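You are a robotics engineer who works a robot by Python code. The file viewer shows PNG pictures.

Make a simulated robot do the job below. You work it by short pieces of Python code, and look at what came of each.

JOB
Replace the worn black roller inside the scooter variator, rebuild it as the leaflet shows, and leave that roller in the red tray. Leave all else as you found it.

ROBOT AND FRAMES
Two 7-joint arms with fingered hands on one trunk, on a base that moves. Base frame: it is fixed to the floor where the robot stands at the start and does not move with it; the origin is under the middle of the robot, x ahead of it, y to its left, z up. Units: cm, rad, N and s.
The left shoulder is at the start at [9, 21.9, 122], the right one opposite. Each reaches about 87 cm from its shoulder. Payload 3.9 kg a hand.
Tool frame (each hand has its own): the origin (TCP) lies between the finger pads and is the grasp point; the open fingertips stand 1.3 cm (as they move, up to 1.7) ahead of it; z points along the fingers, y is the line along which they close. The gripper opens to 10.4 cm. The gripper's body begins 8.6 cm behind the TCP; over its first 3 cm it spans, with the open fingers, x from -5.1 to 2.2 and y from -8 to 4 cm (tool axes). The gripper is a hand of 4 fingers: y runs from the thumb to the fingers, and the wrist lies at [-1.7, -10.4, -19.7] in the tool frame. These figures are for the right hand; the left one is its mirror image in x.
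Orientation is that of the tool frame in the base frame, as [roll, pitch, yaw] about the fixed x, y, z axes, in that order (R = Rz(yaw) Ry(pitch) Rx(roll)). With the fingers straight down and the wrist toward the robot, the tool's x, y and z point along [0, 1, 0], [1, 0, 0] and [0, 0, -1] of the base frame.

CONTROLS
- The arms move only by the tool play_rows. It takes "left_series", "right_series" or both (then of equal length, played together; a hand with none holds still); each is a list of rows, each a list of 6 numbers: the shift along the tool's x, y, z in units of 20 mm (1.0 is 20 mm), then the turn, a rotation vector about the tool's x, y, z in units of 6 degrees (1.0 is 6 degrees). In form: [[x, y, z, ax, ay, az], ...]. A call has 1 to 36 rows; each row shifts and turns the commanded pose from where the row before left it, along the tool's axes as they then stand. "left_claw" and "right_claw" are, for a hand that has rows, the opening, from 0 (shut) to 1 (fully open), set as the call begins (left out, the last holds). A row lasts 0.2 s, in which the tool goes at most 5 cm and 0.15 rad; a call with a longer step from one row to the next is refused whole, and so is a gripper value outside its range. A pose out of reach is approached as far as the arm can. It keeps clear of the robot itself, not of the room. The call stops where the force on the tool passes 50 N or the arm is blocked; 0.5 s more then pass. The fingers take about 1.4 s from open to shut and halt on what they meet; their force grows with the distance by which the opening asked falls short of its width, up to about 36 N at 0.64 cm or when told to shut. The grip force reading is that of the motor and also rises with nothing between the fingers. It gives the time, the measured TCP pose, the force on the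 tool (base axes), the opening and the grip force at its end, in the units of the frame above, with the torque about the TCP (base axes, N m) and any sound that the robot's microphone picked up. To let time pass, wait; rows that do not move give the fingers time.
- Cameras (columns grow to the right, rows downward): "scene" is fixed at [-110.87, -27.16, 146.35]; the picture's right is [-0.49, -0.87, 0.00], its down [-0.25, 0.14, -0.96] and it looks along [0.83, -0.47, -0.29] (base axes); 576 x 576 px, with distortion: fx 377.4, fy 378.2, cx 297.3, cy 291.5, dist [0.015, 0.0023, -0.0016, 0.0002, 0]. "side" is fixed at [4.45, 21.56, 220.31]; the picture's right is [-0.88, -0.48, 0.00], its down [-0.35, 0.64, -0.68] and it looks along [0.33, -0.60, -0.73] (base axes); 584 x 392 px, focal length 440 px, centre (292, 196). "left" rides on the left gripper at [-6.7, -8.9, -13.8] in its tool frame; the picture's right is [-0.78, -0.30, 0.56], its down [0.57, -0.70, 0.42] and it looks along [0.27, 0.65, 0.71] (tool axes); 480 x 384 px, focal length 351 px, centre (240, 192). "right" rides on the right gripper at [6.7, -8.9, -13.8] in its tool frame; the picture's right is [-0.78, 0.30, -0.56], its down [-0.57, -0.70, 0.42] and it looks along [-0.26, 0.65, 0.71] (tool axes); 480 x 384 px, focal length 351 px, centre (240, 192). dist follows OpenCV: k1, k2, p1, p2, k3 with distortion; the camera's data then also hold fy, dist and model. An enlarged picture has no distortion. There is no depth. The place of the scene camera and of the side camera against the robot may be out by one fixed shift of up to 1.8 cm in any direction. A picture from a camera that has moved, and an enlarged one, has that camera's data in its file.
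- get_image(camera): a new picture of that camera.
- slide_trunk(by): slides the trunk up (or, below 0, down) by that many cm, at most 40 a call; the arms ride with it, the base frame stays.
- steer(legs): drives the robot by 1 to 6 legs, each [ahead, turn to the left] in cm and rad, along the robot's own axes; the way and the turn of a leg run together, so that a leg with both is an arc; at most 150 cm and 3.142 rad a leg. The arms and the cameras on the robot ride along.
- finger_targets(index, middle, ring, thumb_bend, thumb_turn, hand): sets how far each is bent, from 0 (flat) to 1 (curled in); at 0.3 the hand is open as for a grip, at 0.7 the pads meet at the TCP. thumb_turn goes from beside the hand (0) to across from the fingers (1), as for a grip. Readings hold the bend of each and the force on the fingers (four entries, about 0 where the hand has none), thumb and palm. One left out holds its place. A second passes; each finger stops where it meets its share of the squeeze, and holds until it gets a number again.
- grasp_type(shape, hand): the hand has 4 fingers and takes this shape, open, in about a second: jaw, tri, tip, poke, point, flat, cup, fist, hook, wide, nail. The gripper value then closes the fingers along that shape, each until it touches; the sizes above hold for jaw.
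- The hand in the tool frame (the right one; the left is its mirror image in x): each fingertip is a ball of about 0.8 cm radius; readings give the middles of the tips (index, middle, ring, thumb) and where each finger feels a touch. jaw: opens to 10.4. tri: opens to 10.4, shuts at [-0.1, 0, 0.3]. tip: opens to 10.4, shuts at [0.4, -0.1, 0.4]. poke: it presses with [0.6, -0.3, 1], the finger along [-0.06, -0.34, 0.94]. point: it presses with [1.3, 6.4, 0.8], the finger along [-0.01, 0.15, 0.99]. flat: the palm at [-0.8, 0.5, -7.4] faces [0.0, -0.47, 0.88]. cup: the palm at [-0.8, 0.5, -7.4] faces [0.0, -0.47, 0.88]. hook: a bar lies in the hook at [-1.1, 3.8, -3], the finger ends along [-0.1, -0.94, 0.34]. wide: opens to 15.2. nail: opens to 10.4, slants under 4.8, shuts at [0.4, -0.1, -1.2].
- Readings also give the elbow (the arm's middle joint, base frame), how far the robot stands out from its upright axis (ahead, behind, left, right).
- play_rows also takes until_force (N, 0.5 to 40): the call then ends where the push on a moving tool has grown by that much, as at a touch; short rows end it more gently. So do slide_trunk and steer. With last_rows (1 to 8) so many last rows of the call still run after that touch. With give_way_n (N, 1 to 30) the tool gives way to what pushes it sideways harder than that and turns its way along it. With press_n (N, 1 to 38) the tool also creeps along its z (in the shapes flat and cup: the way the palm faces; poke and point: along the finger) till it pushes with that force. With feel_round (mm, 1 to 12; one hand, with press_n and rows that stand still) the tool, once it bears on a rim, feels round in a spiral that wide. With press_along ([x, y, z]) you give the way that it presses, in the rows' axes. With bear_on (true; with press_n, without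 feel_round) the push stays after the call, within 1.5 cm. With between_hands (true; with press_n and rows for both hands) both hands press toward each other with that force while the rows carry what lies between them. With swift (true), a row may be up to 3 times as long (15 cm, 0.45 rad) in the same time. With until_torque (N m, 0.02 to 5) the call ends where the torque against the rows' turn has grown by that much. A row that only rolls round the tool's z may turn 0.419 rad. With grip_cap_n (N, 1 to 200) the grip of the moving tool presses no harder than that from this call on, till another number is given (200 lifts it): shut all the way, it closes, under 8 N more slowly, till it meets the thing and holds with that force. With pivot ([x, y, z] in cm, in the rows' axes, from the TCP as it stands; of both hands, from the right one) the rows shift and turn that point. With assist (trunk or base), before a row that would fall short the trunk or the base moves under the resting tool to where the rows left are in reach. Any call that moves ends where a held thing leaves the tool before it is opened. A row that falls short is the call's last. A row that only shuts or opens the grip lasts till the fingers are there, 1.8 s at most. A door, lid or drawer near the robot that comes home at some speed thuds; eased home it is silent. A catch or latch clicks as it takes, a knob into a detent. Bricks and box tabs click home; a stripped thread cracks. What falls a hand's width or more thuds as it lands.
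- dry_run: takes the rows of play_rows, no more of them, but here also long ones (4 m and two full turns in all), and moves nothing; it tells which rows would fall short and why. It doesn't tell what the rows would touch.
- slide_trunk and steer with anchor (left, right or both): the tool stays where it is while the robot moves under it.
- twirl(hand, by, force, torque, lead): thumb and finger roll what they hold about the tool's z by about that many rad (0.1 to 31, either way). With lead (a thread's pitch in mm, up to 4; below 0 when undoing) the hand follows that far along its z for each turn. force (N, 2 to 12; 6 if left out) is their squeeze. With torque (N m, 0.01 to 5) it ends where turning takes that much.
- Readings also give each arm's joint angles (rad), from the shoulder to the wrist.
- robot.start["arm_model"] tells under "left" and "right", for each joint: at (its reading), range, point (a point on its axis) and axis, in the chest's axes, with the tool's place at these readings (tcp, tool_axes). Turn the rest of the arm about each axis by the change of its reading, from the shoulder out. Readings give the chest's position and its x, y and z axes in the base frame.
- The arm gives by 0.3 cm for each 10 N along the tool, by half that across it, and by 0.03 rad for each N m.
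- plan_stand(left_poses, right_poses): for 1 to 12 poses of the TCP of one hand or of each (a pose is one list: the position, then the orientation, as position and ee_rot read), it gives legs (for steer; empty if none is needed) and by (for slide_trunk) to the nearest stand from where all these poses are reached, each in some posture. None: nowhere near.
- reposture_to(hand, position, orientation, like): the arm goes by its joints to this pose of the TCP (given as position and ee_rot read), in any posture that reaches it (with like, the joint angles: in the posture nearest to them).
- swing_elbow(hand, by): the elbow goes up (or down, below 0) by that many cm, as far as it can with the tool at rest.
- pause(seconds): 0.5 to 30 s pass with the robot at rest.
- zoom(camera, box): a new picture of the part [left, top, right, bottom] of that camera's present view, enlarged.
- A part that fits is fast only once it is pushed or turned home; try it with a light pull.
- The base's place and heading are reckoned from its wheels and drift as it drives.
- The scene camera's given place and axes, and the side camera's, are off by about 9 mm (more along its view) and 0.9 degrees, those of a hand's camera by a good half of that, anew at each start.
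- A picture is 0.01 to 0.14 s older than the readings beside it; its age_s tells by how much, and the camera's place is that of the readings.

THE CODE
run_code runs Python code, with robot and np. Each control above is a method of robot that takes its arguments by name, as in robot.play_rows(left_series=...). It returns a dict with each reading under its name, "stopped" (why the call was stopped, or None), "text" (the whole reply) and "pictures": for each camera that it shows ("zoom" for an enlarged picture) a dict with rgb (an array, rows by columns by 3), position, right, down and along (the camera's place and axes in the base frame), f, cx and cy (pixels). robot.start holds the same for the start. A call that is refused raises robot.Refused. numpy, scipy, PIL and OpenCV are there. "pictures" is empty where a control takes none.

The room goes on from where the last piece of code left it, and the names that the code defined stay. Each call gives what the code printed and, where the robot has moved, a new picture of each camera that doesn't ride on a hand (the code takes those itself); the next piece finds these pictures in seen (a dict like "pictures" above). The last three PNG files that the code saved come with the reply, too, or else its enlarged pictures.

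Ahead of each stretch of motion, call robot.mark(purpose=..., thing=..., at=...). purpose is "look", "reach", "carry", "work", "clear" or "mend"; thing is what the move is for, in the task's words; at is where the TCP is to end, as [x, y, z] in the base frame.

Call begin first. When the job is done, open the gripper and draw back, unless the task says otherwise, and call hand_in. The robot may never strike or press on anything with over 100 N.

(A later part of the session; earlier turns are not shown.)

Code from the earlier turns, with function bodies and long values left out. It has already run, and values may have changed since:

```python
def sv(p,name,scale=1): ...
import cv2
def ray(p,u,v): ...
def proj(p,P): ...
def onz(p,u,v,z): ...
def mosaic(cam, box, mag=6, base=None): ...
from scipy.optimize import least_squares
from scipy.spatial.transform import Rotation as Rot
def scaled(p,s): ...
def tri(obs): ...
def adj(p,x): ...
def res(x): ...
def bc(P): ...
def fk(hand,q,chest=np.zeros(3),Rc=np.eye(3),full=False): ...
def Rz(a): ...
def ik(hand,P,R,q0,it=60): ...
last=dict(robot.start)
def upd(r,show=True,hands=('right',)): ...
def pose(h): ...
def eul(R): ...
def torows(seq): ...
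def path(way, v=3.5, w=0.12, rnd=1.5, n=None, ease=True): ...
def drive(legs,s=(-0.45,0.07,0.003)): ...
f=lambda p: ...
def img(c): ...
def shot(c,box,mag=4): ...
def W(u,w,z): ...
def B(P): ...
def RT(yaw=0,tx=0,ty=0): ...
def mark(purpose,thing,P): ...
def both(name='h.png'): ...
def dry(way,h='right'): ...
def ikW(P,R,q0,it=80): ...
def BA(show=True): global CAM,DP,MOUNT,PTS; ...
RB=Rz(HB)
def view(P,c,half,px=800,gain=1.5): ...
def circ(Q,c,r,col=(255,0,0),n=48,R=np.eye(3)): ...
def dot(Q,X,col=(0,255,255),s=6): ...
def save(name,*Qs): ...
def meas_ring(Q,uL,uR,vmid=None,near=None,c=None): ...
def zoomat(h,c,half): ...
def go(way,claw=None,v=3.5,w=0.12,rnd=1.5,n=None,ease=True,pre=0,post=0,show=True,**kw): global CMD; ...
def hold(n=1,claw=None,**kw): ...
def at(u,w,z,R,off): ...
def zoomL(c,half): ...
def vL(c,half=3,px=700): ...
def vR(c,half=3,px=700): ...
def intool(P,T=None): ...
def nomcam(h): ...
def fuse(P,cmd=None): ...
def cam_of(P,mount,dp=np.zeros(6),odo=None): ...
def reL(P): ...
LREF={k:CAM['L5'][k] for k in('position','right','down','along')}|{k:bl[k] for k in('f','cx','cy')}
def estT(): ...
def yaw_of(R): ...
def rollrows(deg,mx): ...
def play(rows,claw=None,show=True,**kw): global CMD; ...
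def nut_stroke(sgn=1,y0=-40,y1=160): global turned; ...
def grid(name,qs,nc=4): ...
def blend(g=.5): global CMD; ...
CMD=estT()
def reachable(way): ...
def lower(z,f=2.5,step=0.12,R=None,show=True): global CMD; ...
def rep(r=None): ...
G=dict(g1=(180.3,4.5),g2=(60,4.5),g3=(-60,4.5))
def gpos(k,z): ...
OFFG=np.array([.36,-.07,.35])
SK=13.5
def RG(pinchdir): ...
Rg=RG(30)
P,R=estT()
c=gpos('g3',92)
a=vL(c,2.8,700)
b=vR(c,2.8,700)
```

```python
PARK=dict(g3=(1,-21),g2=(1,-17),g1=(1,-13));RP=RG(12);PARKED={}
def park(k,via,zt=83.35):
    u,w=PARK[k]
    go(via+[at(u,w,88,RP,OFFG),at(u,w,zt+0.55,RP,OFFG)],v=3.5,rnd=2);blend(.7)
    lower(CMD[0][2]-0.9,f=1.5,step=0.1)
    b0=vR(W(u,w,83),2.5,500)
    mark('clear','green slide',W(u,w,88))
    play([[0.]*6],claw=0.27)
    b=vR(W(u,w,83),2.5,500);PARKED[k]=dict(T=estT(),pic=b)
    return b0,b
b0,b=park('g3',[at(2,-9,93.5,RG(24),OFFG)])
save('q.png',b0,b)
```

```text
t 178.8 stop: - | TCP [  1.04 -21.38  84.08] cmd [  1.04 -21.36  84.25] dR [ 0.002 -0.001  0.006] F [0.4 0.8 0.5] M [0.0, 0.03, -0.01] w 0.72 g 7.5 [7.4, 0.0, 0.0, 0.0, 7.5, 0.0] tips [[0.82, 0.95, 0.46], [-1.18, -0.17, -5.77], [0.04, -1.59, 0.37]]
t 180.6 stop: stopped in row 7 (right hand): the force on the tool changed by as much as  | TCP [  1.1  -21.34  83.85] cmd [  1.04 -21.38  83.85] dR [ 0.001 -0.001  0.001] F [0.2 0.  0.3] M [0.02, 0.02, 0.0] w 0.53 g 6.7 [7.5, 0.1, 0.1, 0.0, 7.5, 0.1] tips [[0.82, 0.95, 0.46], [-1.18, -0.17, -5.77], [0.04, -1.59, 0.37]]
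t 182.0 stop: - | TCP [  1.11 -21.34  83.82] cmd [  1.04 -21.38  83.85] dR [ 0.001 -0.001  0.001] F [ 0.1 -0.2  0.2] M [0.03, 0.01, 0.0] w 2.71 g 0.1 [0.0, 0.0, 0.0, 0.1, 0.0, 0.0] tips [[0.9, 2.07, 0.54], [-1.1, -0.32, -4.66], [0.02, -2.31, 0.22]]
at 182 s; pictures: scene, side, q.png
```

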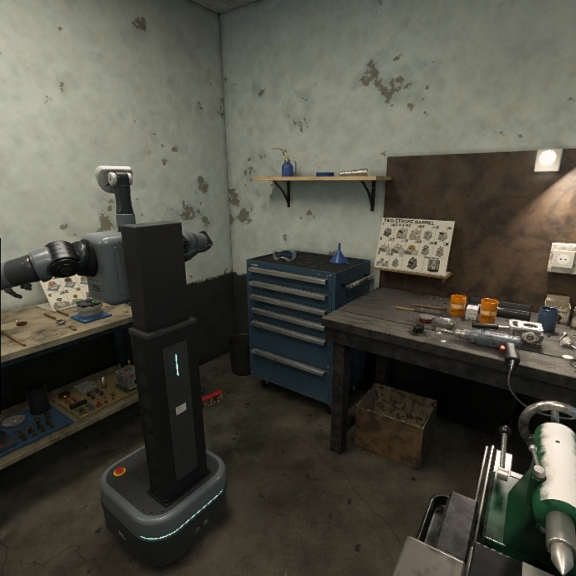

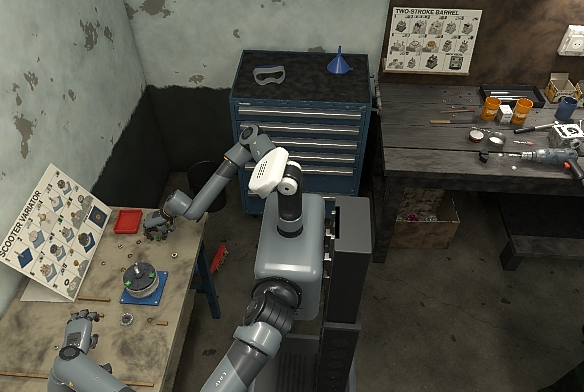

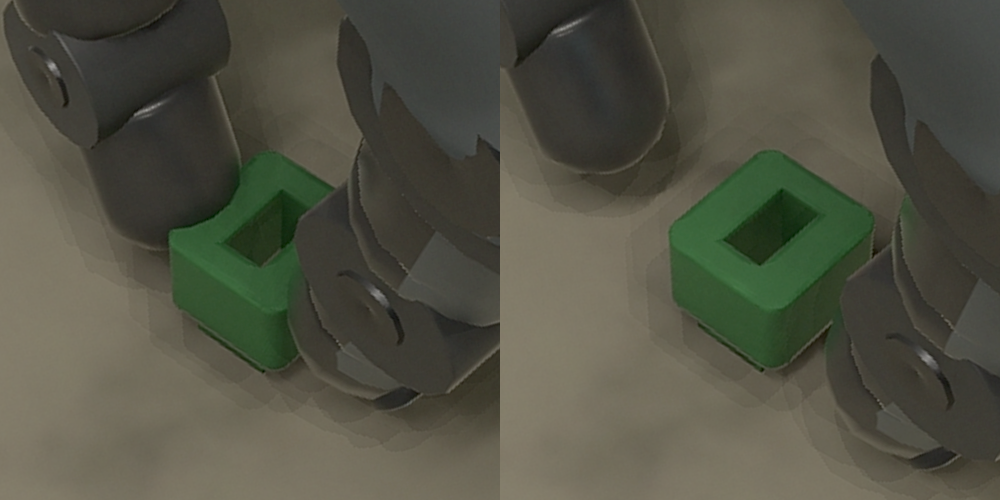

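```python
def ortho(P,u,w,z,half,px=600,gain=1.4):
    # top view of plane z; up = +u, left = +w
    s=2*half/px
    A=np.c_[RB@[0,-s,0],RB@[-s,0,0],W(u+half,w+half,z)-P['position']]
    K=np.array([[P['f'],0,P['cx']],[0,P['f'],P['cy']],[0,0,1]])@np.array([P['right'],P['down'],P['along']])
    im=cv2.warpPerspective(P['rgb'],K@A,(px,px),flags=cv2.INTER_CUBIC|cv2.WARP_INVERSE_MAP)
    D=1e5
    return dict(rgb=(255*(im/255.)**(1/gain)).astype(np.uint8),position=W(u,w,z+D),right=RB@[0,-1,0],down=RB@[-1,0,0],along=np.array([0,0,-1.]),f=D/s,cx=px/2,cy=px/2)
def rect(Q,c,ang,lr,lt,col=(255,0,0),R=None):
    R=RB@Rz(ang) if R is None else R
    ps=proj(Q,c+np.array([[lr,lt,0],[lr,-lt,0],[-lr,-lt,0],[-lr,lt,0]])/2@R.T)
    cv2.polylines(Q['rgb'],[np.round(ps*16).astype(np.int32)],True,col,1,cv2.LINE_AA,4)
def postsL(d,z=90.94):
    qs=[]
    for k,a in(('g1',180.3),('g2',60.3),('g3',-59.7)):
        G[k]=(a+d,4.5);c=gpos(k,z);q=vL(c,1.3,500);rect(q,c,a+d,.72,.34);qs.append(q)
    return qs
save('q.png',*postsL(-3.5))
```

```text
at 182 s; pictures: q.png
```

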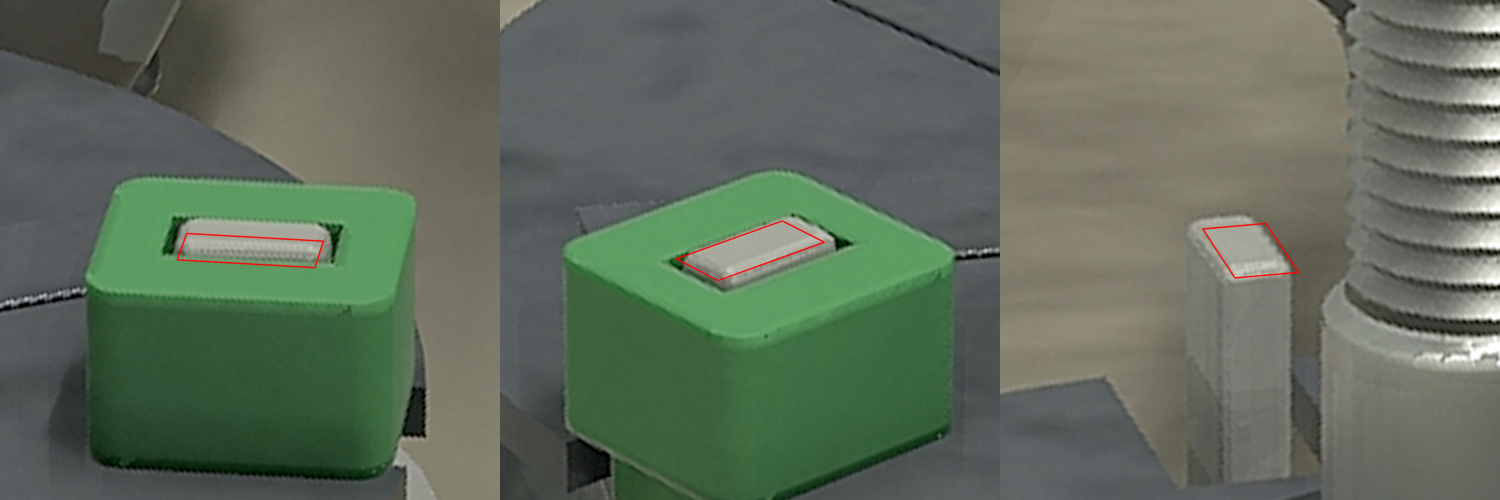

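```python
G=dict(g1=(177.3,4.5),g2=(57.3,4.5),g3=(-62.7,4.5));OFFG=np.array([.40,-.10,.38])
def gat(k,z,pd): return (gpos(k,z)-RG(pd)@OFFG,RG(pd))
def look_g(k,z=90.9,half=2.8,px=700,name='q.png'):
    P,R=estT();c=gpos(k,z)
    a=vL(c,half,px);b=vR(c,half,px)
    for q in(a,b):
        for i in(0,3):dot(q,P+R@last['right_fingertips'][i])
        rect(q,gpos(k,90.94),G[k][0],.72,.34)
    save(name,a,b)
mark('reach','green slide',gat('g1',91,87.3)[0])
way=[at(1,-21,87.5,RP,OFFG),at(-2,-12,94.5,RG(50),OFFG),gat('g1',95,87.3),gat('g1',92.6,87.3)]
if reachable(way):
    go(way,v=3.5,w=.13,rnd=2);blend(.7)
    go([gat('g1',91.0,87.3)],v=1);blend()
    look_g('g1')
```

```text
t 185.2 stop: - | TCP [-4.05  0.16 92.95] cmd [-4.09  0.18 92.98] dR [-0.001 -0.004  0.   ] F [ 0.4  0.2 -0.5] M [-0.01, 0.03, 0.0] w 2.71 g 0.1 [0.0, 0.0, 0.0, 0.0, 0.0, 0.0] tips [[0.9, 2.07, 0.54], [-1.11, -0.35, -4.53], [0.02, -2.31, 0.22]]
t 186.5 stop: - | TCP [-4.06  0.39 91.78] cmd [-4.09  0.18 91.38] dR [ 0.003 -0.011  0.002] F [-3.6  0.8  6.3] M [0.1, -0.35, 0.02] w 2.71 g 0.1 [0.0, 0.0, 7.7, 0.1, 0.1, 0.1] tips [[0.9, 2.07, 0.54], [-1.11, -0.35, -4.53], [0.02, -2.31, 0.22]]
at 186 s; pictures: scene, side, q.png
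```

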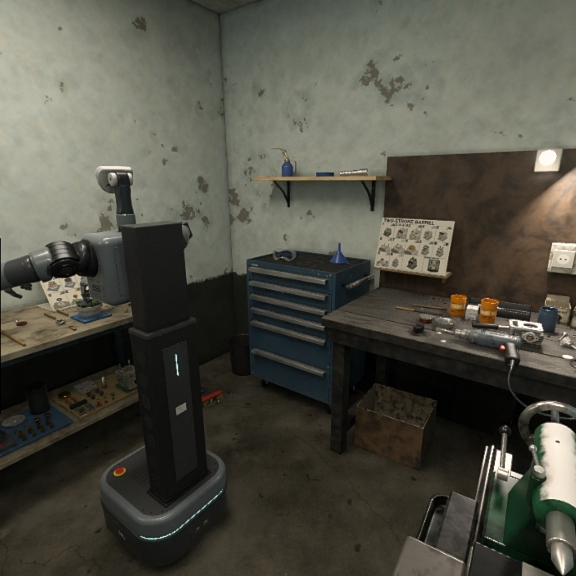

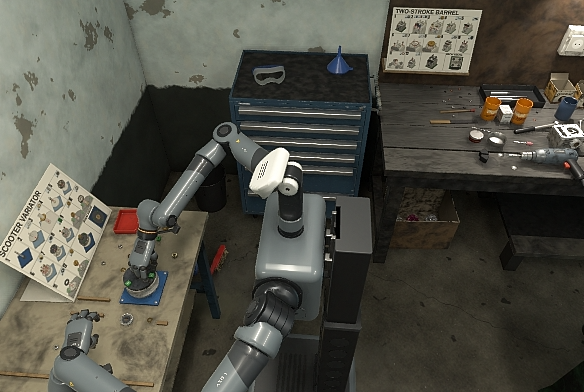

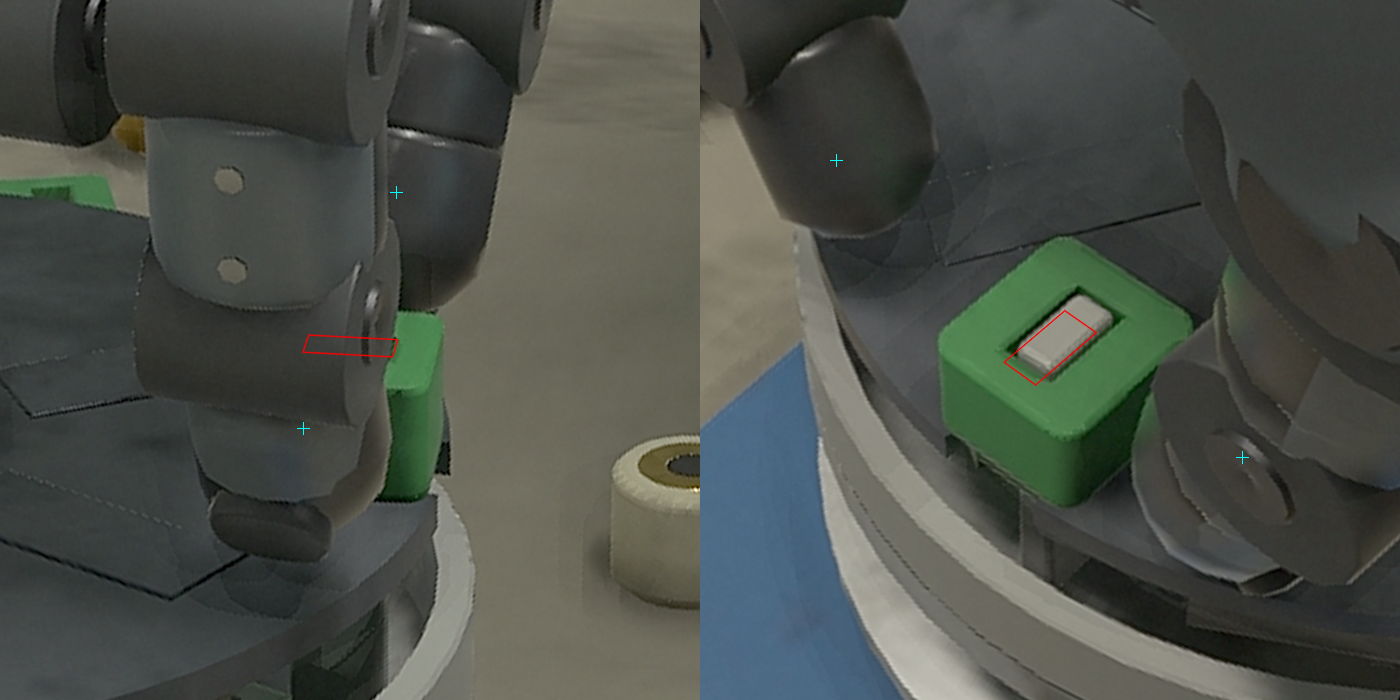

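```python
CMD=list(gat('g1',91.0,87.3))
print([l for l in last['text'].split('\n') if l.startswith('right')])
a=vL(W(-1,0,94.5),5,800);P,R=estT()
for i in range(4):dot(a,P+R@last['right_fingertips'][i])
z=robot.zoom(camera='side',box=[105,240,170,300])['pictures']['zoom']
save('q.png',a);sv(z,'s.png')
```

```text
['right_position: [86.43, -26.7, 91.76]', 'right_ee_rot: [3.091, 0.01, -2.972]', 'right_contact_force: [-3.6, -0.8, 6.3]', 'right_moment: [0.1, -0.35, 0.02]', 'right_grip_width: 2.71', 'right_grasp_force: 0.1', 'right_shape: tip', 'right_bend: [0.59, 0.93, 0.96, 0.59, 1.0]', 'right_finger forces: [0.0, 0.0, 7.7, 0.1, 0.1, 0.1]', 'right_fingertips: [[0.9, 2.07, 0.54], [-1.11, -0.35, -4.53], [-3.01, -0.73, -5.47], [0.02, -2.31, 0.22]]', 'right_touch: [-, -, [-3.59, 1.15, -2.98], -]', 'right_joint angles: [1.269, 1.127, -1.457, 1.983, 1.656, -0.597, -0.297]', 'right_elbow: [80.53, -69.91, 121.95]', "right joints allow a turn about the tool's z of: [2.793, -2.967]"]
at 186 s; pictures: q.png, s.png
```

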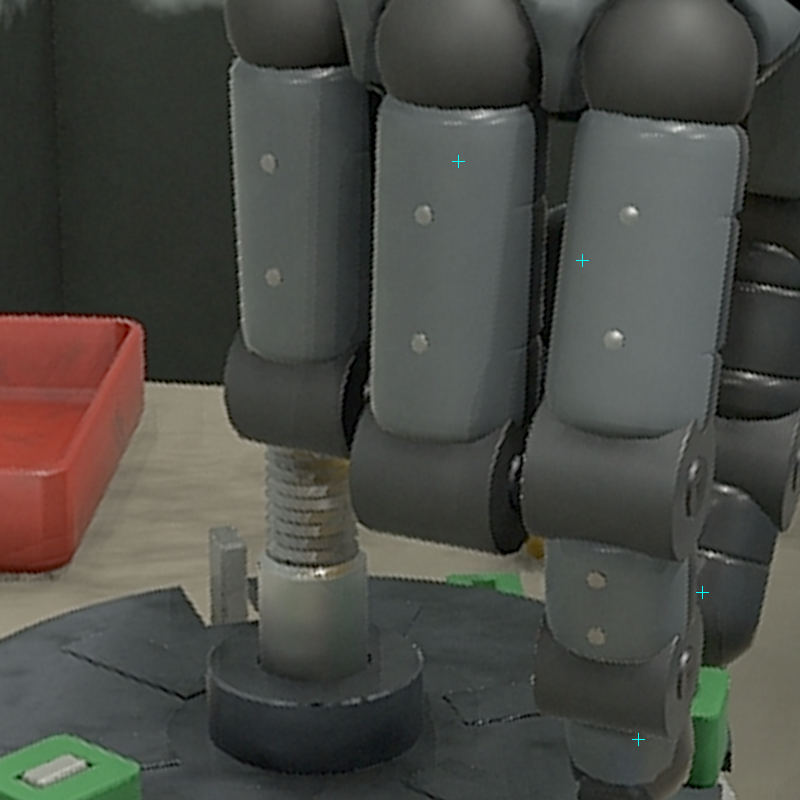

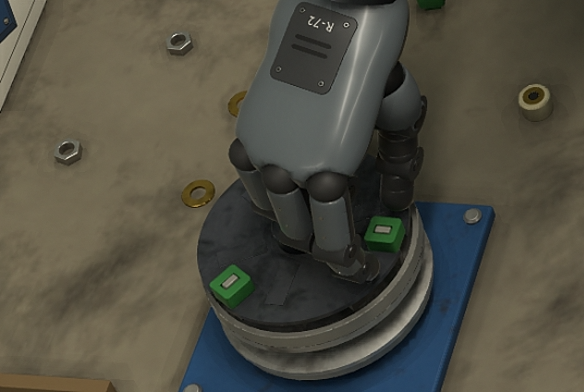

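```python
def RG(pd,lean=0):
    a=RB@[np.cos(np.radians(pd)),np.sin(np.radians(pd)),0]
    return Rot.from_rotvec(-np.radians(lean)*a).as_matrix()@RT(pd-SK,-2.6)
def gat(k,z,pd,lean=0): return (gpos(k,z)-RG(pd,lean)@OFFG,RG(pd,lean))
mark('mend','green slide',gat('g1',91,87.3,13)[0])
go([gat('g1',91.7,87.3,4),gat('g1',91.5,87.3,13)],n=4,rnd=0);blend(.7)
go([gat('g1',91.02,87.3,13)],n=4,ease=False,until_force=2)
look_g('g1')
```

```text
t 187.8 stop: - | TCP [-4.17  0.24 91.93] cmd [-4.18  0.18 91.97] dR [-0.001 -0.    -0.005] F [-0.1  0.7  0.2] M [0.03, -0.04, 0.0] w 2.71 g 0.0 [0.1, 0.0, 0.1, 0.0, 0.1, 0.1] tips [[0.9, 2.07, 0.54], [-1.11, -0.35, -4.53], [0.02, -2.31, 0.22]]
t 188.9 stop: - | TCP [-4.16  0.21 91.59] cmd [-4.18  0.18 91.49] dR [-0.    -0.002  0.005] F [-0.2 -0.5  1. ] M [0.0, 0.0, -0.01] w 2.71 g 0.0 [0.0, 0.1, 0.0, 0.0, 0.6, 0.0] tips [[0.9, 2.07, 0.54], [-1.11, -0.35, -4.53], [0.02, -2.31, 0.22]]
at 189 s; pictures: scene, side, q.png
```

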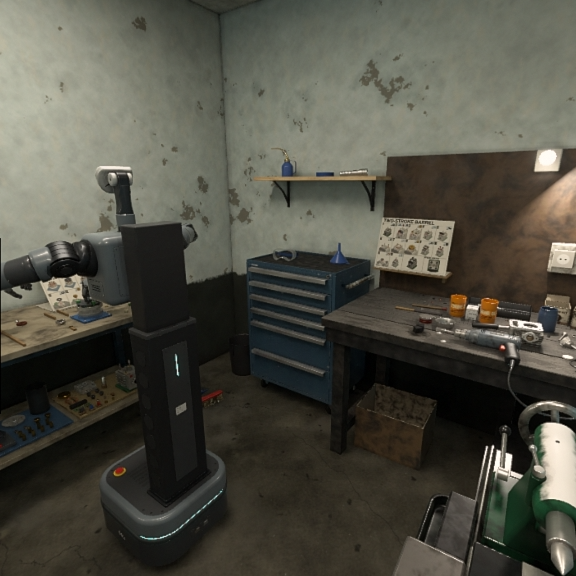

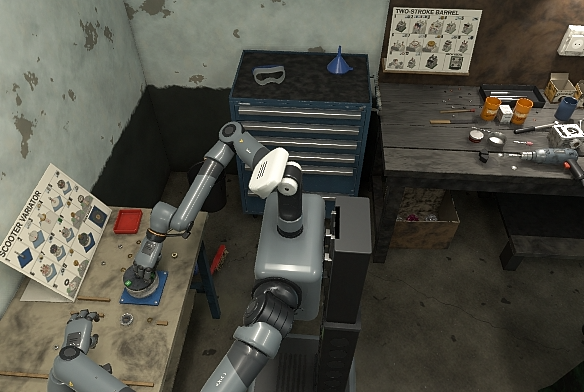

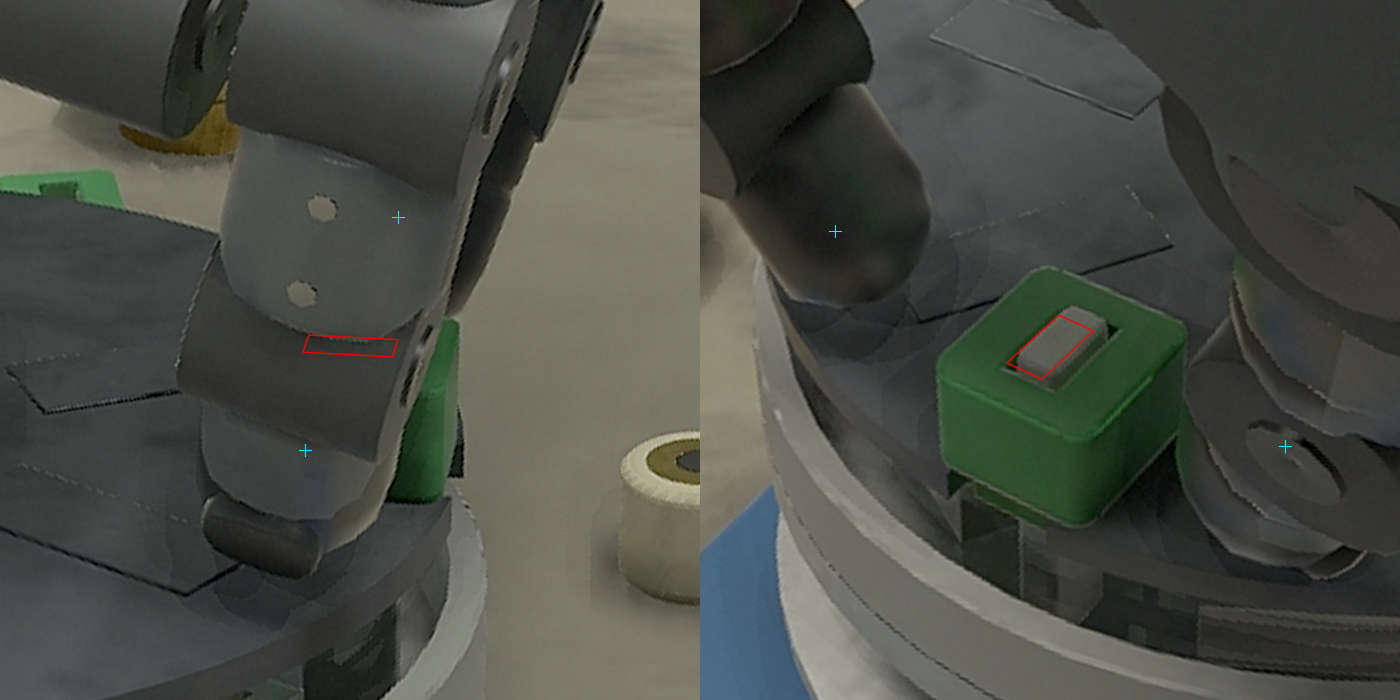

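```python
TX=-0.6
def RG(pd,lean=0):
    a=RB@[np.cos(np.radians(pd)),np.sin(np.radians(pd)),0]
    return Rot.from_rotvec(-np.radians(lean)*a).as_matrix()@RT(pd-SK,TX)
P,R=estT();print([np.round(B(P+R@last['right_fingertips'][i]),2) for i in(0,3)])
blend(.5)
go([gat('g1',90.95,87.3,13)],n=1,ease=False)
P,R=estT();print([np.round(B(P+R@last['right_fingertips'][i]),2) for i in(0,3)])
play([[0.]*6]*2,claw=0,grip_cap_n=7)
b0=vR(gpos('g1',90.9),2.5,600);save('q.png',b0)
```

```text
[array([-4.34,  2.46, 91.06]), array([-4.72, -2.  , 91.14])]
t 189.5 stop: - | TCP [-4.17  0.17 91.37] cmd [-4.18  0.2  91.41] dR [0.    0.002 0.003] F [-0.3 -0.1  1.3] M [0.0, 0.03, 0.02] w 2.71 g 0.0 [0.0, 0.0, 0.0, 0.0, 0.9, 0.0] tips [[0.9, 2.07, 0.54], [-1.11, -0.35, -4.53], [0.02, -2.31, 0.22]]
[array([-4.34,  2.4 , 90.78]), array([-4.76, -2.05, 91.01])]
t 190.6 stop: - | TCP [-4.17  0.15 91.38] cmd [-4.18  0.2  91.41] dR [0.003 0.001 0.003] F [0.  1.2 0.1] M [0.01, -0.03, 0.0] w 1.02 g 7.3 [5.1, 0.0, 0.0, 0.1, 4.3, 0.1] tips [[0.78, 1.02, 0.37], [-1.15, -0.4, -4.74], [-0.04, -1.63, 0.34]]
at 191 s; pictures: scene, side, q.png
```

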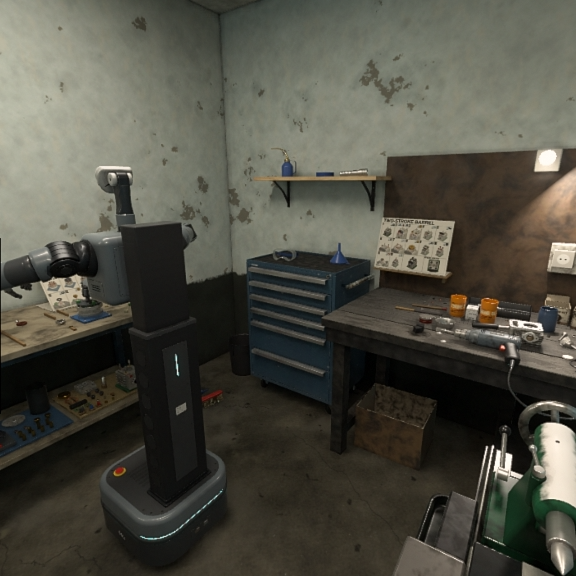

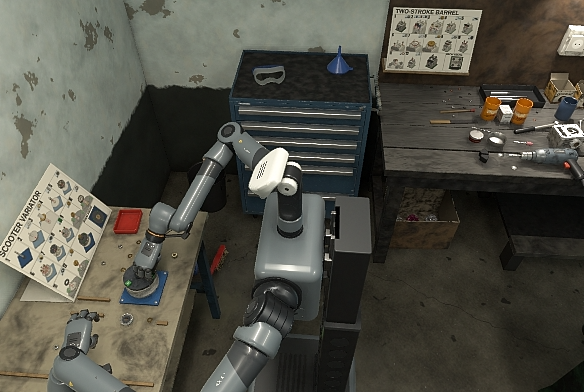

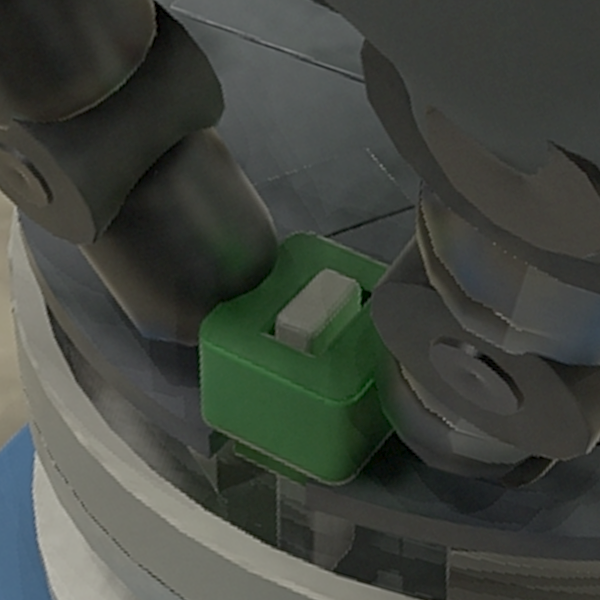

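```python
mark('carry','green slide',W(1,-17,83.8))
r=go([(CMD[0]+[0,0,2.3],CMD[1])],v=0.4,until_force=6);blend()
OFFG=np.array([.39,-.29,.38])
c=gpos('g1',92)
a=vL(c,2.8,600);b=vR(c,2.8,600)
save('q.png',a,b)
```

```text
t 192.7 stop: - | TCP [-4.17  0.19 93.83] cmd [-4.18  0.2  93.71] dR [0.003 0.001 0.003] F [0.2 0.6 0.2] M [0.03, 0.01, 0.04] w 0.9 g 7.3 [6.6, 0.1, 0.0, 0.0, 6.5, 0.0] tips [[0.8, 0.83, 0.42], [-1.1, -0.31, -5.69], [-0.04, -1.59, 0.27]]
at 193 s; pictures: scene, side, q.png
```

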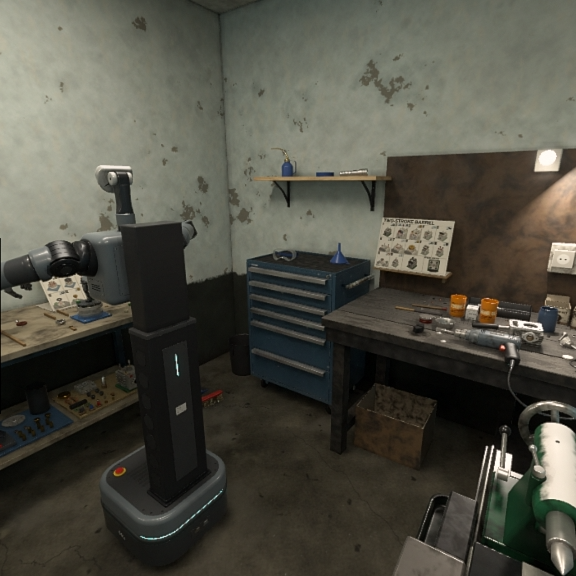

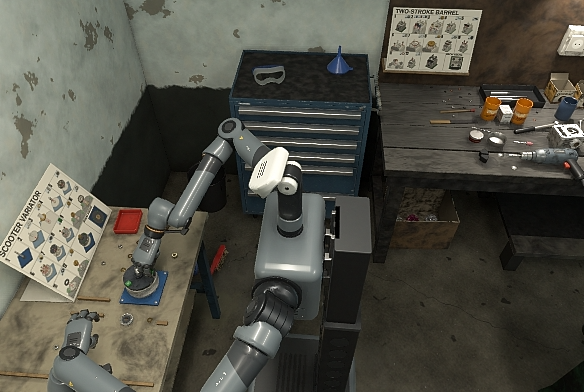

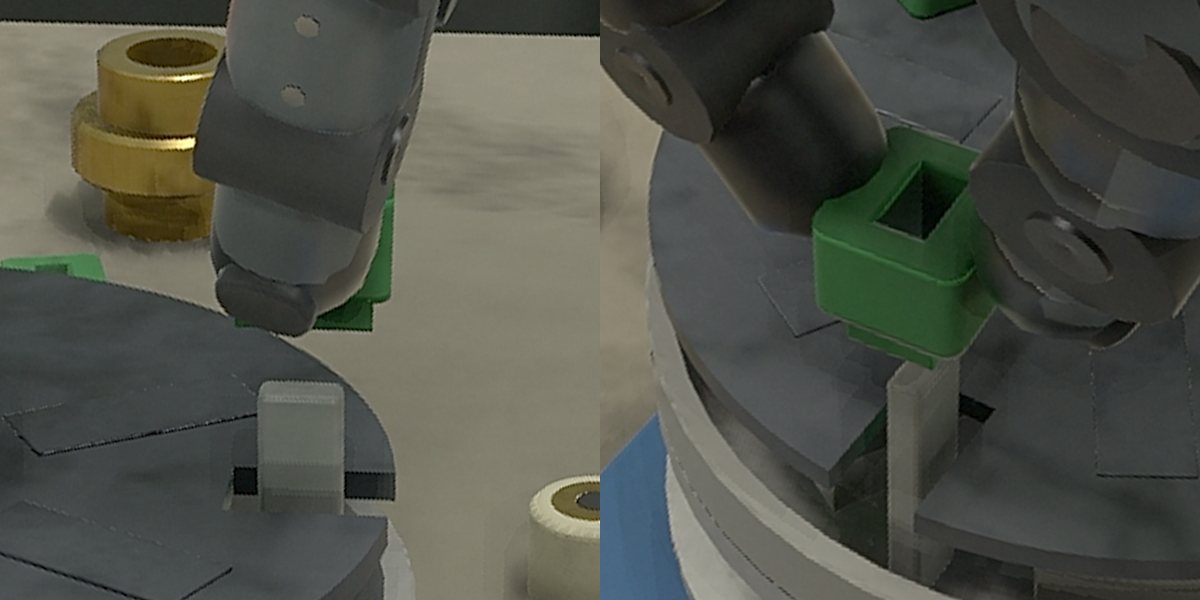

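```python
PARK=dict(g3=(1,-21),g1=(1,-17),g2=(1,-13));RP=RG(12,13)
b0,b=park('g1',[at(-5,-4,94.5,RG(72,13),OFFG),at(-2,-13,93,RG(35,13),OFFG)])
# re-registration of the left camera on fixed marks
LREF0=dict(LREF)
def zoomLraw(uv,w=80):
    hh=w*.8;x0=np.clip(uv[0]-w/2,0,480-w);y0=np.clip(uv[1]-hh/2,0,384-hh)
    return robot.zoom(camera='left',box=[x0,y0,x0+w,y0+hh])['pictures']['zoom']
def gray(a):
    g=cv2.GaussianBlur(a.astype(np.float32).sum(2),(0,0),1.0);return np.log(g+30)-cv2.GaussianBlur(np.log(g+30),(0,0),12)
s1=W(3.6,13.47,82.6)
MARKS=dict(B=PTS['B'],C=PTS['C'],W3=PTS['W3'],N1=PTS['N1'],N2=PTS['N2'],l1=W(10.37,6.1,83.0),l2=W(10.36,11.9,83.0),top=PTS['top'])
def regL(show=False):
    global LREF
    obs=[]
    for k,X in MARKS.items():
        z=zoomLraw(proj(LREF0,X));zc=z|{a:LREF0[a] for a in('position','right','down','along')}
        ref=CAM['L2'];p0=proj(ref,X);s=zc['f']/ref['f'];p1=proj(zc,X);h=42
        T=cv2.warpAffine(ref['rgb'],np.array([[s,0,h-s*p0[0]],[0,s,h-s*p0[1]]]),(2*h+1,2*h+1),flags=cv2.INTER_CUBIC)
        m=cv2.matchTemplate(gray(z['rgb']),gray(T),cv2.TM_CCOEFF_NORMED)
        yy,xx=np.mgrid[:m.shape[0],:m.shape[1]];m2=np.where(np.hypot(xx+h-p1[0],yy+h-p1[1])<35,m,-1)
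        y,x=np.unravel_index(m2.argmax(),m.shape)
        if m2[y,x]>0.7:
            dx=(m[y,x-1]-m[y,x+1])/(2*(m[y,x-1]+m[y,x+1]-2*m[y,x]));dy=(m[y-1,x]-m[y+1,x])/(2*(m[y-1,x]+m[y+1,x]-2*m[y,x]))
            obs.append((k,X,zc,np.array([x+dx+h,y+dy+h]),m2[y,x]))
    def res(x): return np.r_[x/np.array([.1]*3+[.002]*3),np.concatenate([(proj(adj(zc,x),X)-uv)/.7 for k,X,zc,uv,_ in obs])]
    s=least_squares(res,np.zeros(6),loss='soft_l1');LREF=adj(LREF0,s.x)
    if show or len(obs)<4:print('regL',np.round(s.x,3),[(o[0],round(float(o[4]),2)) for o in obs],np.round(s.fun[6:]*.7,1))
regL(True)
save('q.png',b,*postsL(-0.3)[1:])
```

```text
t 196.2 stop: - | TCP [  1.17 -17.32  84.26] cmd [  1.26 -17.3   84.37] dR [ 0.002  0.    -0.001] F [-0.7 -0.   0.3] M [0.02, -0.01, -0.01] w 0.75 g 6.9 [6.8, 0.0, 0.0, 0.0, 6.7, 0.1] tips [[0.82, 0.95, 0.4], [-1.1, -0.31, -5.69], [-0.04, -1.59, 0.27]]
t 198.0 stop: stopped in row 7 (right hand): the force on the tool changed by as much as  | TCP [  1.2  -17.31  83.84] cmd [  1.2  -17.31  83.84] dR [-0.     0.001 -0.   ] F [0.4 0.3 0.4] M [0.03, -0.01, 0.01] w 0.86 g 7.1 [7.2, 0.0, 0.1, 0.1, 7.2, 0.1] tips [[0.73, 0.97, 0.51], [-1.1, -0.31, -5.69], [-0.13, -1.47, 0.23]]
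t 199.6 stop: - | TCP [  1.21 -17.3   83.82] cmd [  1.2  -17.31  83.84] dR [-0.001  0.001  0.001] F [-0.   0.1 -0.2] M [0.02, -0.03, -0.03] w 2.92 g 0.1 [0.1, 0.0, 0.1, 0.0, 0.0, 0.1] tips [[0.77, 2.08, 0.37], [-1.13, -0.29, -4.61], [-0.05, -2.37, 0.21]]
regL [-0.062  0.042  0.008 -0.001 -0.001 -0.   ] [('B', 0.98), ('C', 0.97), ('W3', 0.98), ('N1', 0.98), ('N2', 0.95), ('l1', 0.96), ('l2', 0.96)] [ 0.   0.   0.2 -0.1 -0.3  0.3 -0.1  0.1  0.1 -0.5  0.   0.1 -0.   0. ]
at 200 s; pictures: scene, side, q.png
```

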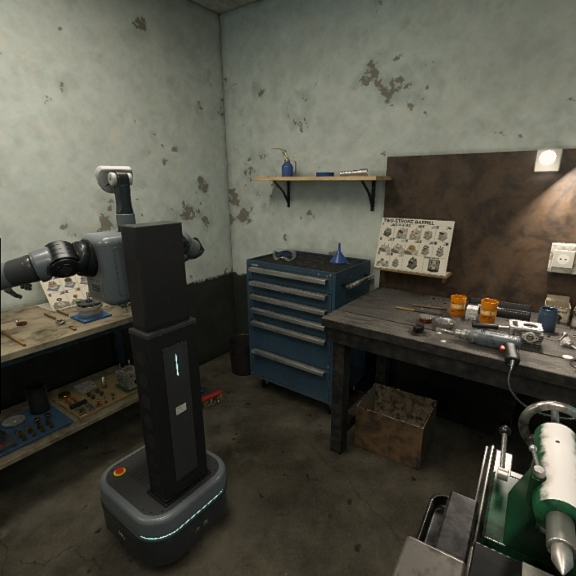

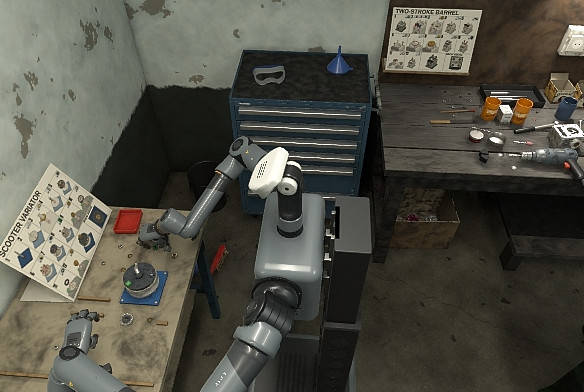

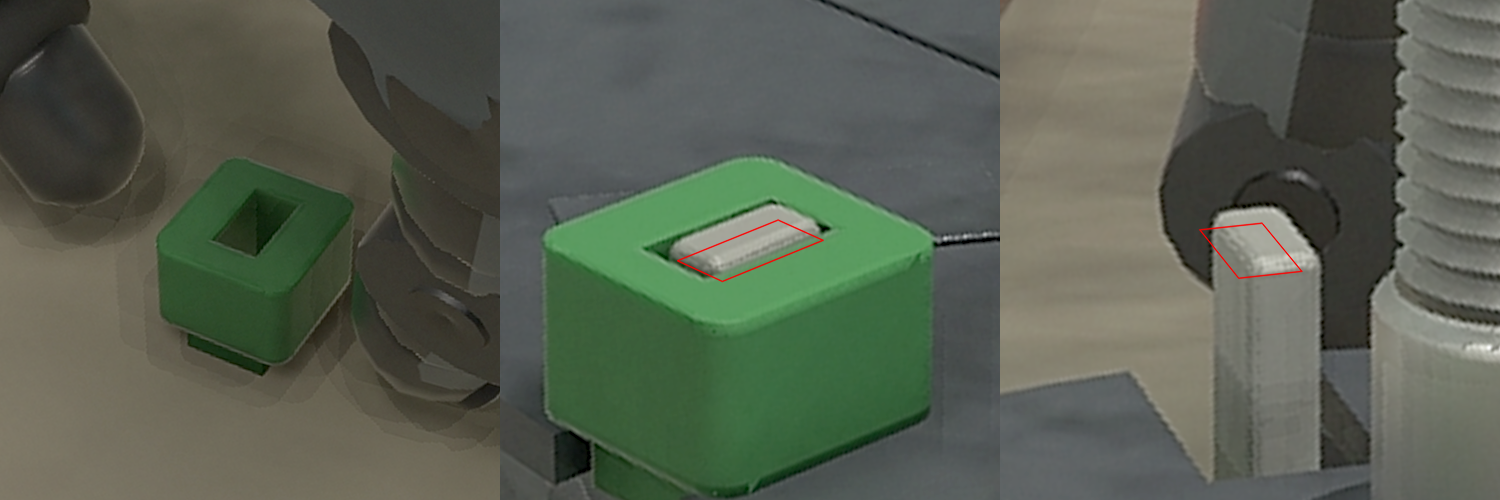

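```python
def tops(cam='L'):
    q=vL(PTS['top'],1.0,600);circ(q,PTS['top'],.5,n=24);return q
q0=view(CAM['L2'],PTS['top'],1.0,600);circ(q0,PTS['top'],.5,n=24)
q1=view(CAM['L5'],PTS['top'],1.0,600);circ(q1,PTS['top'],.5,n=24)
save('q.png',q0,q1,tops())
```

```text
at 200 s; pictures: q.png
```

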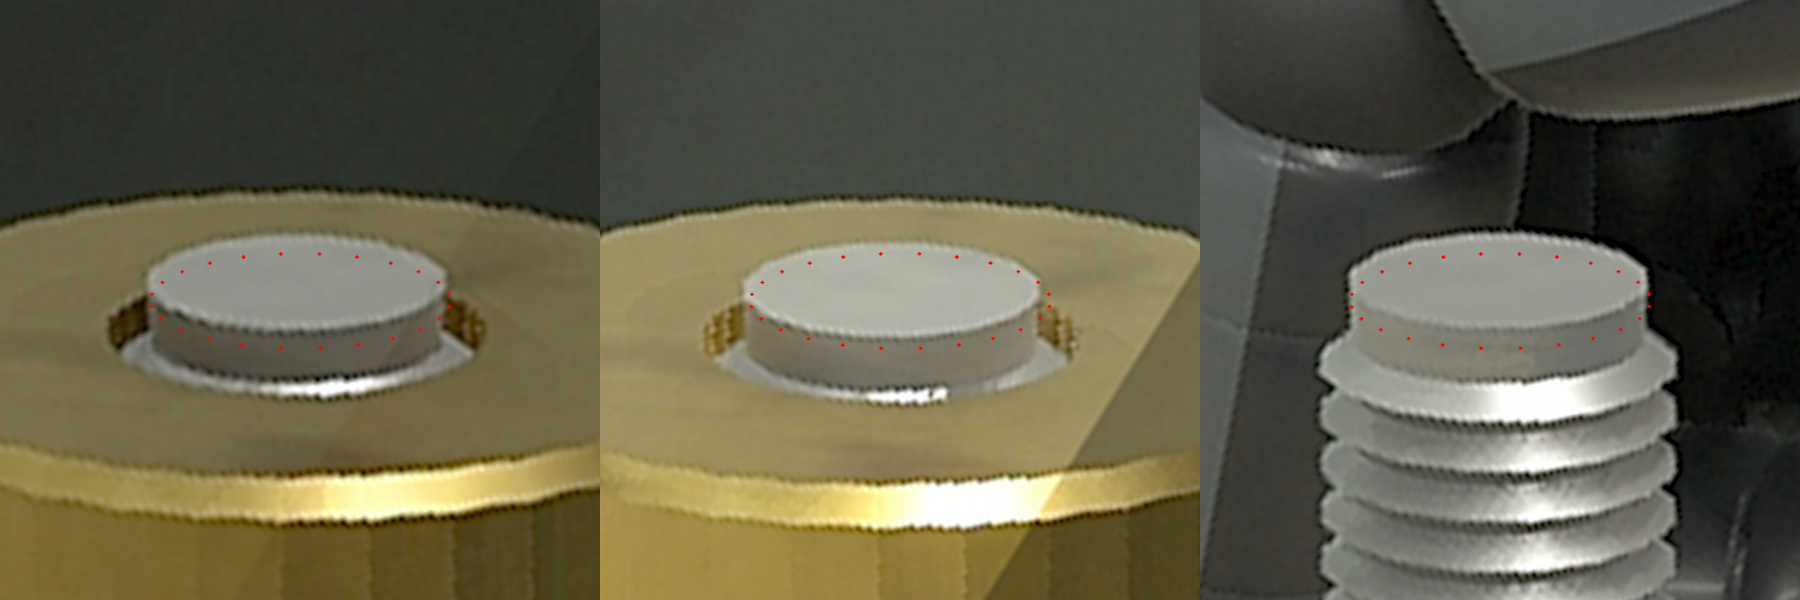

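```python
ZPOST=91.0;ZTOP=94.77;ZB=82.0
G=dict(g1=(179.7,4.5),g2=(59.7,4.5),g3=(-60.3,4.5))
def look_g(k,z=90.9,half=2.8,px=700,name='q.png'):
    regL();P,R=estT();c=gpos(k,z)
    a=vL(c,half,px);b=vR(c,half,px)
    for q in(a,b):
        for i in(0,3):dot(q,P+R@last['right_fingertips'][i])
        rect(q,gpos(k,ZPOST),G[k][0],.72,.34)
    save(name,a,b)
mark('reach','green slide',gat('g2',91,-30.3,13)[0])
way=[at(1,-17,88,RP,OFFG),at(2,-10,96.5,RG(0,13),OFFG),at(2.5,2,97.5,RG(-28,13),OFFG),gat('g2',95.5,-30.3,13),gat('g2',92.4,-30.3,13)]
if reachable(way):
    go(way,v=3.5,w=.13,rnd=1.5);blend(.7)
    go([gat('g2',91.05,-30.3,13)],v=.6,until_force=2);blend()
    look_g('g2')
```

```text
t 202.5 stop: - | TCP [ 2.23  3.52 92.98] cmd [ 2.26  3.49 92.87] dR [-0.002  0.001 -0.002] F [0.1 0.6 0.6] M [-0.01, 0.02, -0.01] w 2.94 g 0.0 [0.1, 0.0, 0.1, 0.0, 0.0, 0.1] tips [[0.77, 2.08, 0.37], [-1.13, -0.29, -4.61], [-0.05, -2.37, 0.21]]
t 203.7 stop: - | TCP [ 2.22  3.44 91.59] cmd [ 2.26  3.49 91.52] dR [-0.     0.001 -0.002] F [0.  0.5 0.3] M [-0.01, -0.02, 0.03] w 2.94 g 0.0 [0.1, 0.0, 0.1, 0.0, 0.0, 0.0] tips [[0.77, 2.08, 0.37], [-1.13, -0.29, -4.61], [-0.05, -2.37, 0.21]]
at 204 s; pictures: scene, side, q.png
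```

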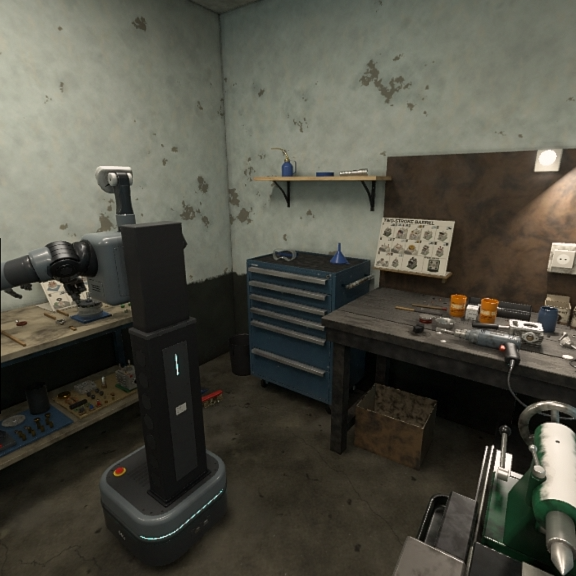

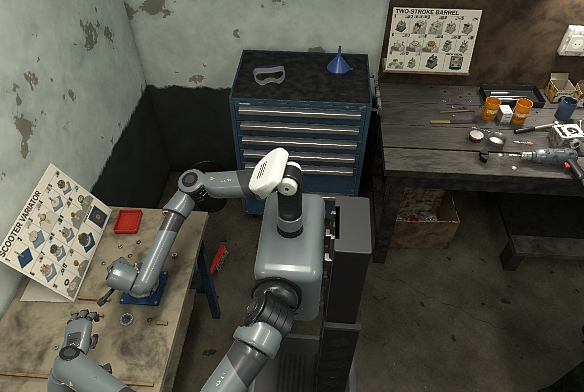

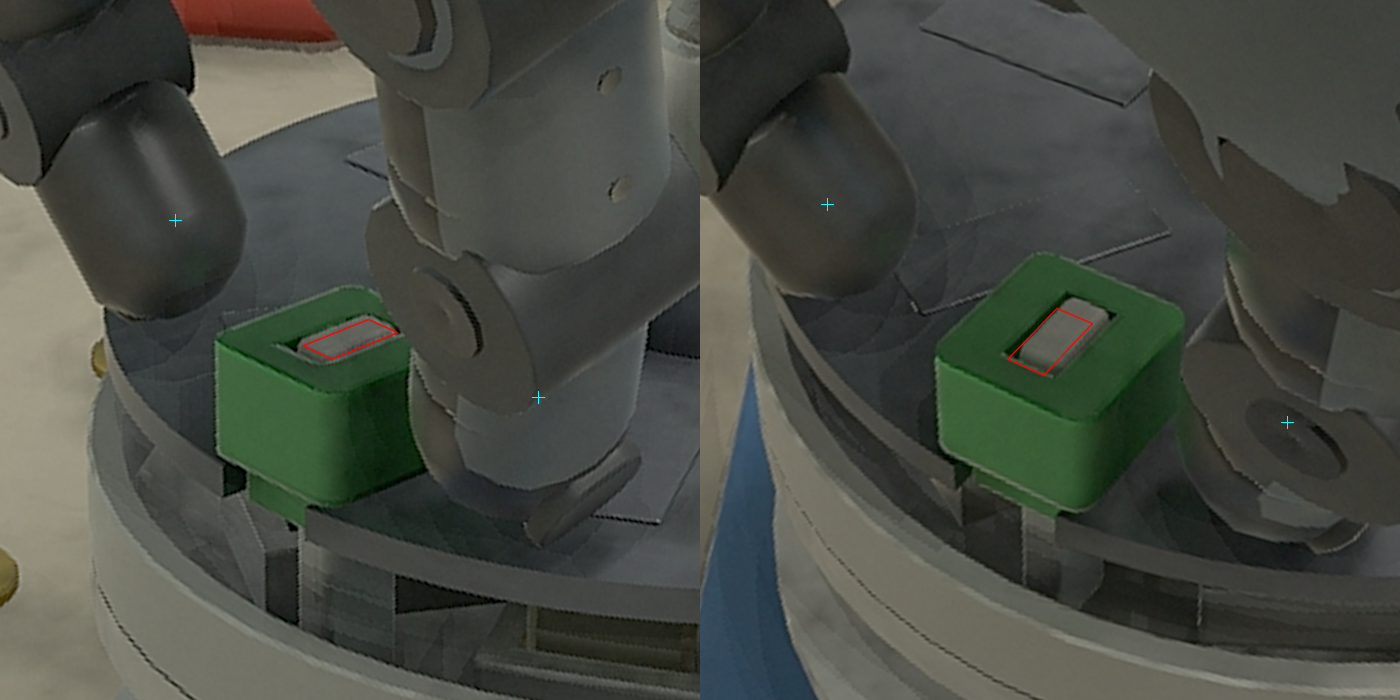

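```python
go([gat('g2',90.93,-30.3,13)],n=1,ease=False,show=False)
play([[0.]*6]*2,claw=0,grip_cap_n=7)
a0=vL(gpos('g2',91),2.8,500)
mark('carry','green slide',W(1,-13,83.8))
r=go([(CMD[0]+[0,0,2.3],CMD[1])],v=0.4,until_force=6);blend()
c=gpos('g2',92)
a=vL(c,2.8,500);b=vR(c,2.8,500)
save('q.png',a0,a,b)
```

```text
t 205.9 stop: - | TCP [ 2.32  3.49 91.41] cmd [ 2.26  3.49 91.4 ] dR [-0.    -0.001 -0.001] F [-0.3  0.9 -0.1] M [-0.01, -0.01, 0.01] w 1.18 g 7.5 [6.1, 0.0, 0.0, 0.0, 6.2, 0.0] tips [[0.75, 1.06, 0.46], [-1.06, -0.27, -4.92], [-0.12, -1.52, 0.25]]
t 207.9 stop: - | TCP [ 2.29  3.48 93.68] cmd [ 2.26  3.49 93.7 ] dR [ 0.002  0.    -0.002] F [ 0.1  0.4 -0.4] M [0.03, -0.01, -0.05] w 1.04 g 6.6 [6.2, 0.1, 0.0, 0.1, 6.1, 0.0] tips [[0.75, 1.06, 0.46], [-1.11, -0.17, -5.67], [-0.12, -1.53, 0.38]]
at 208 s; pictures: scene, side, q.png
```

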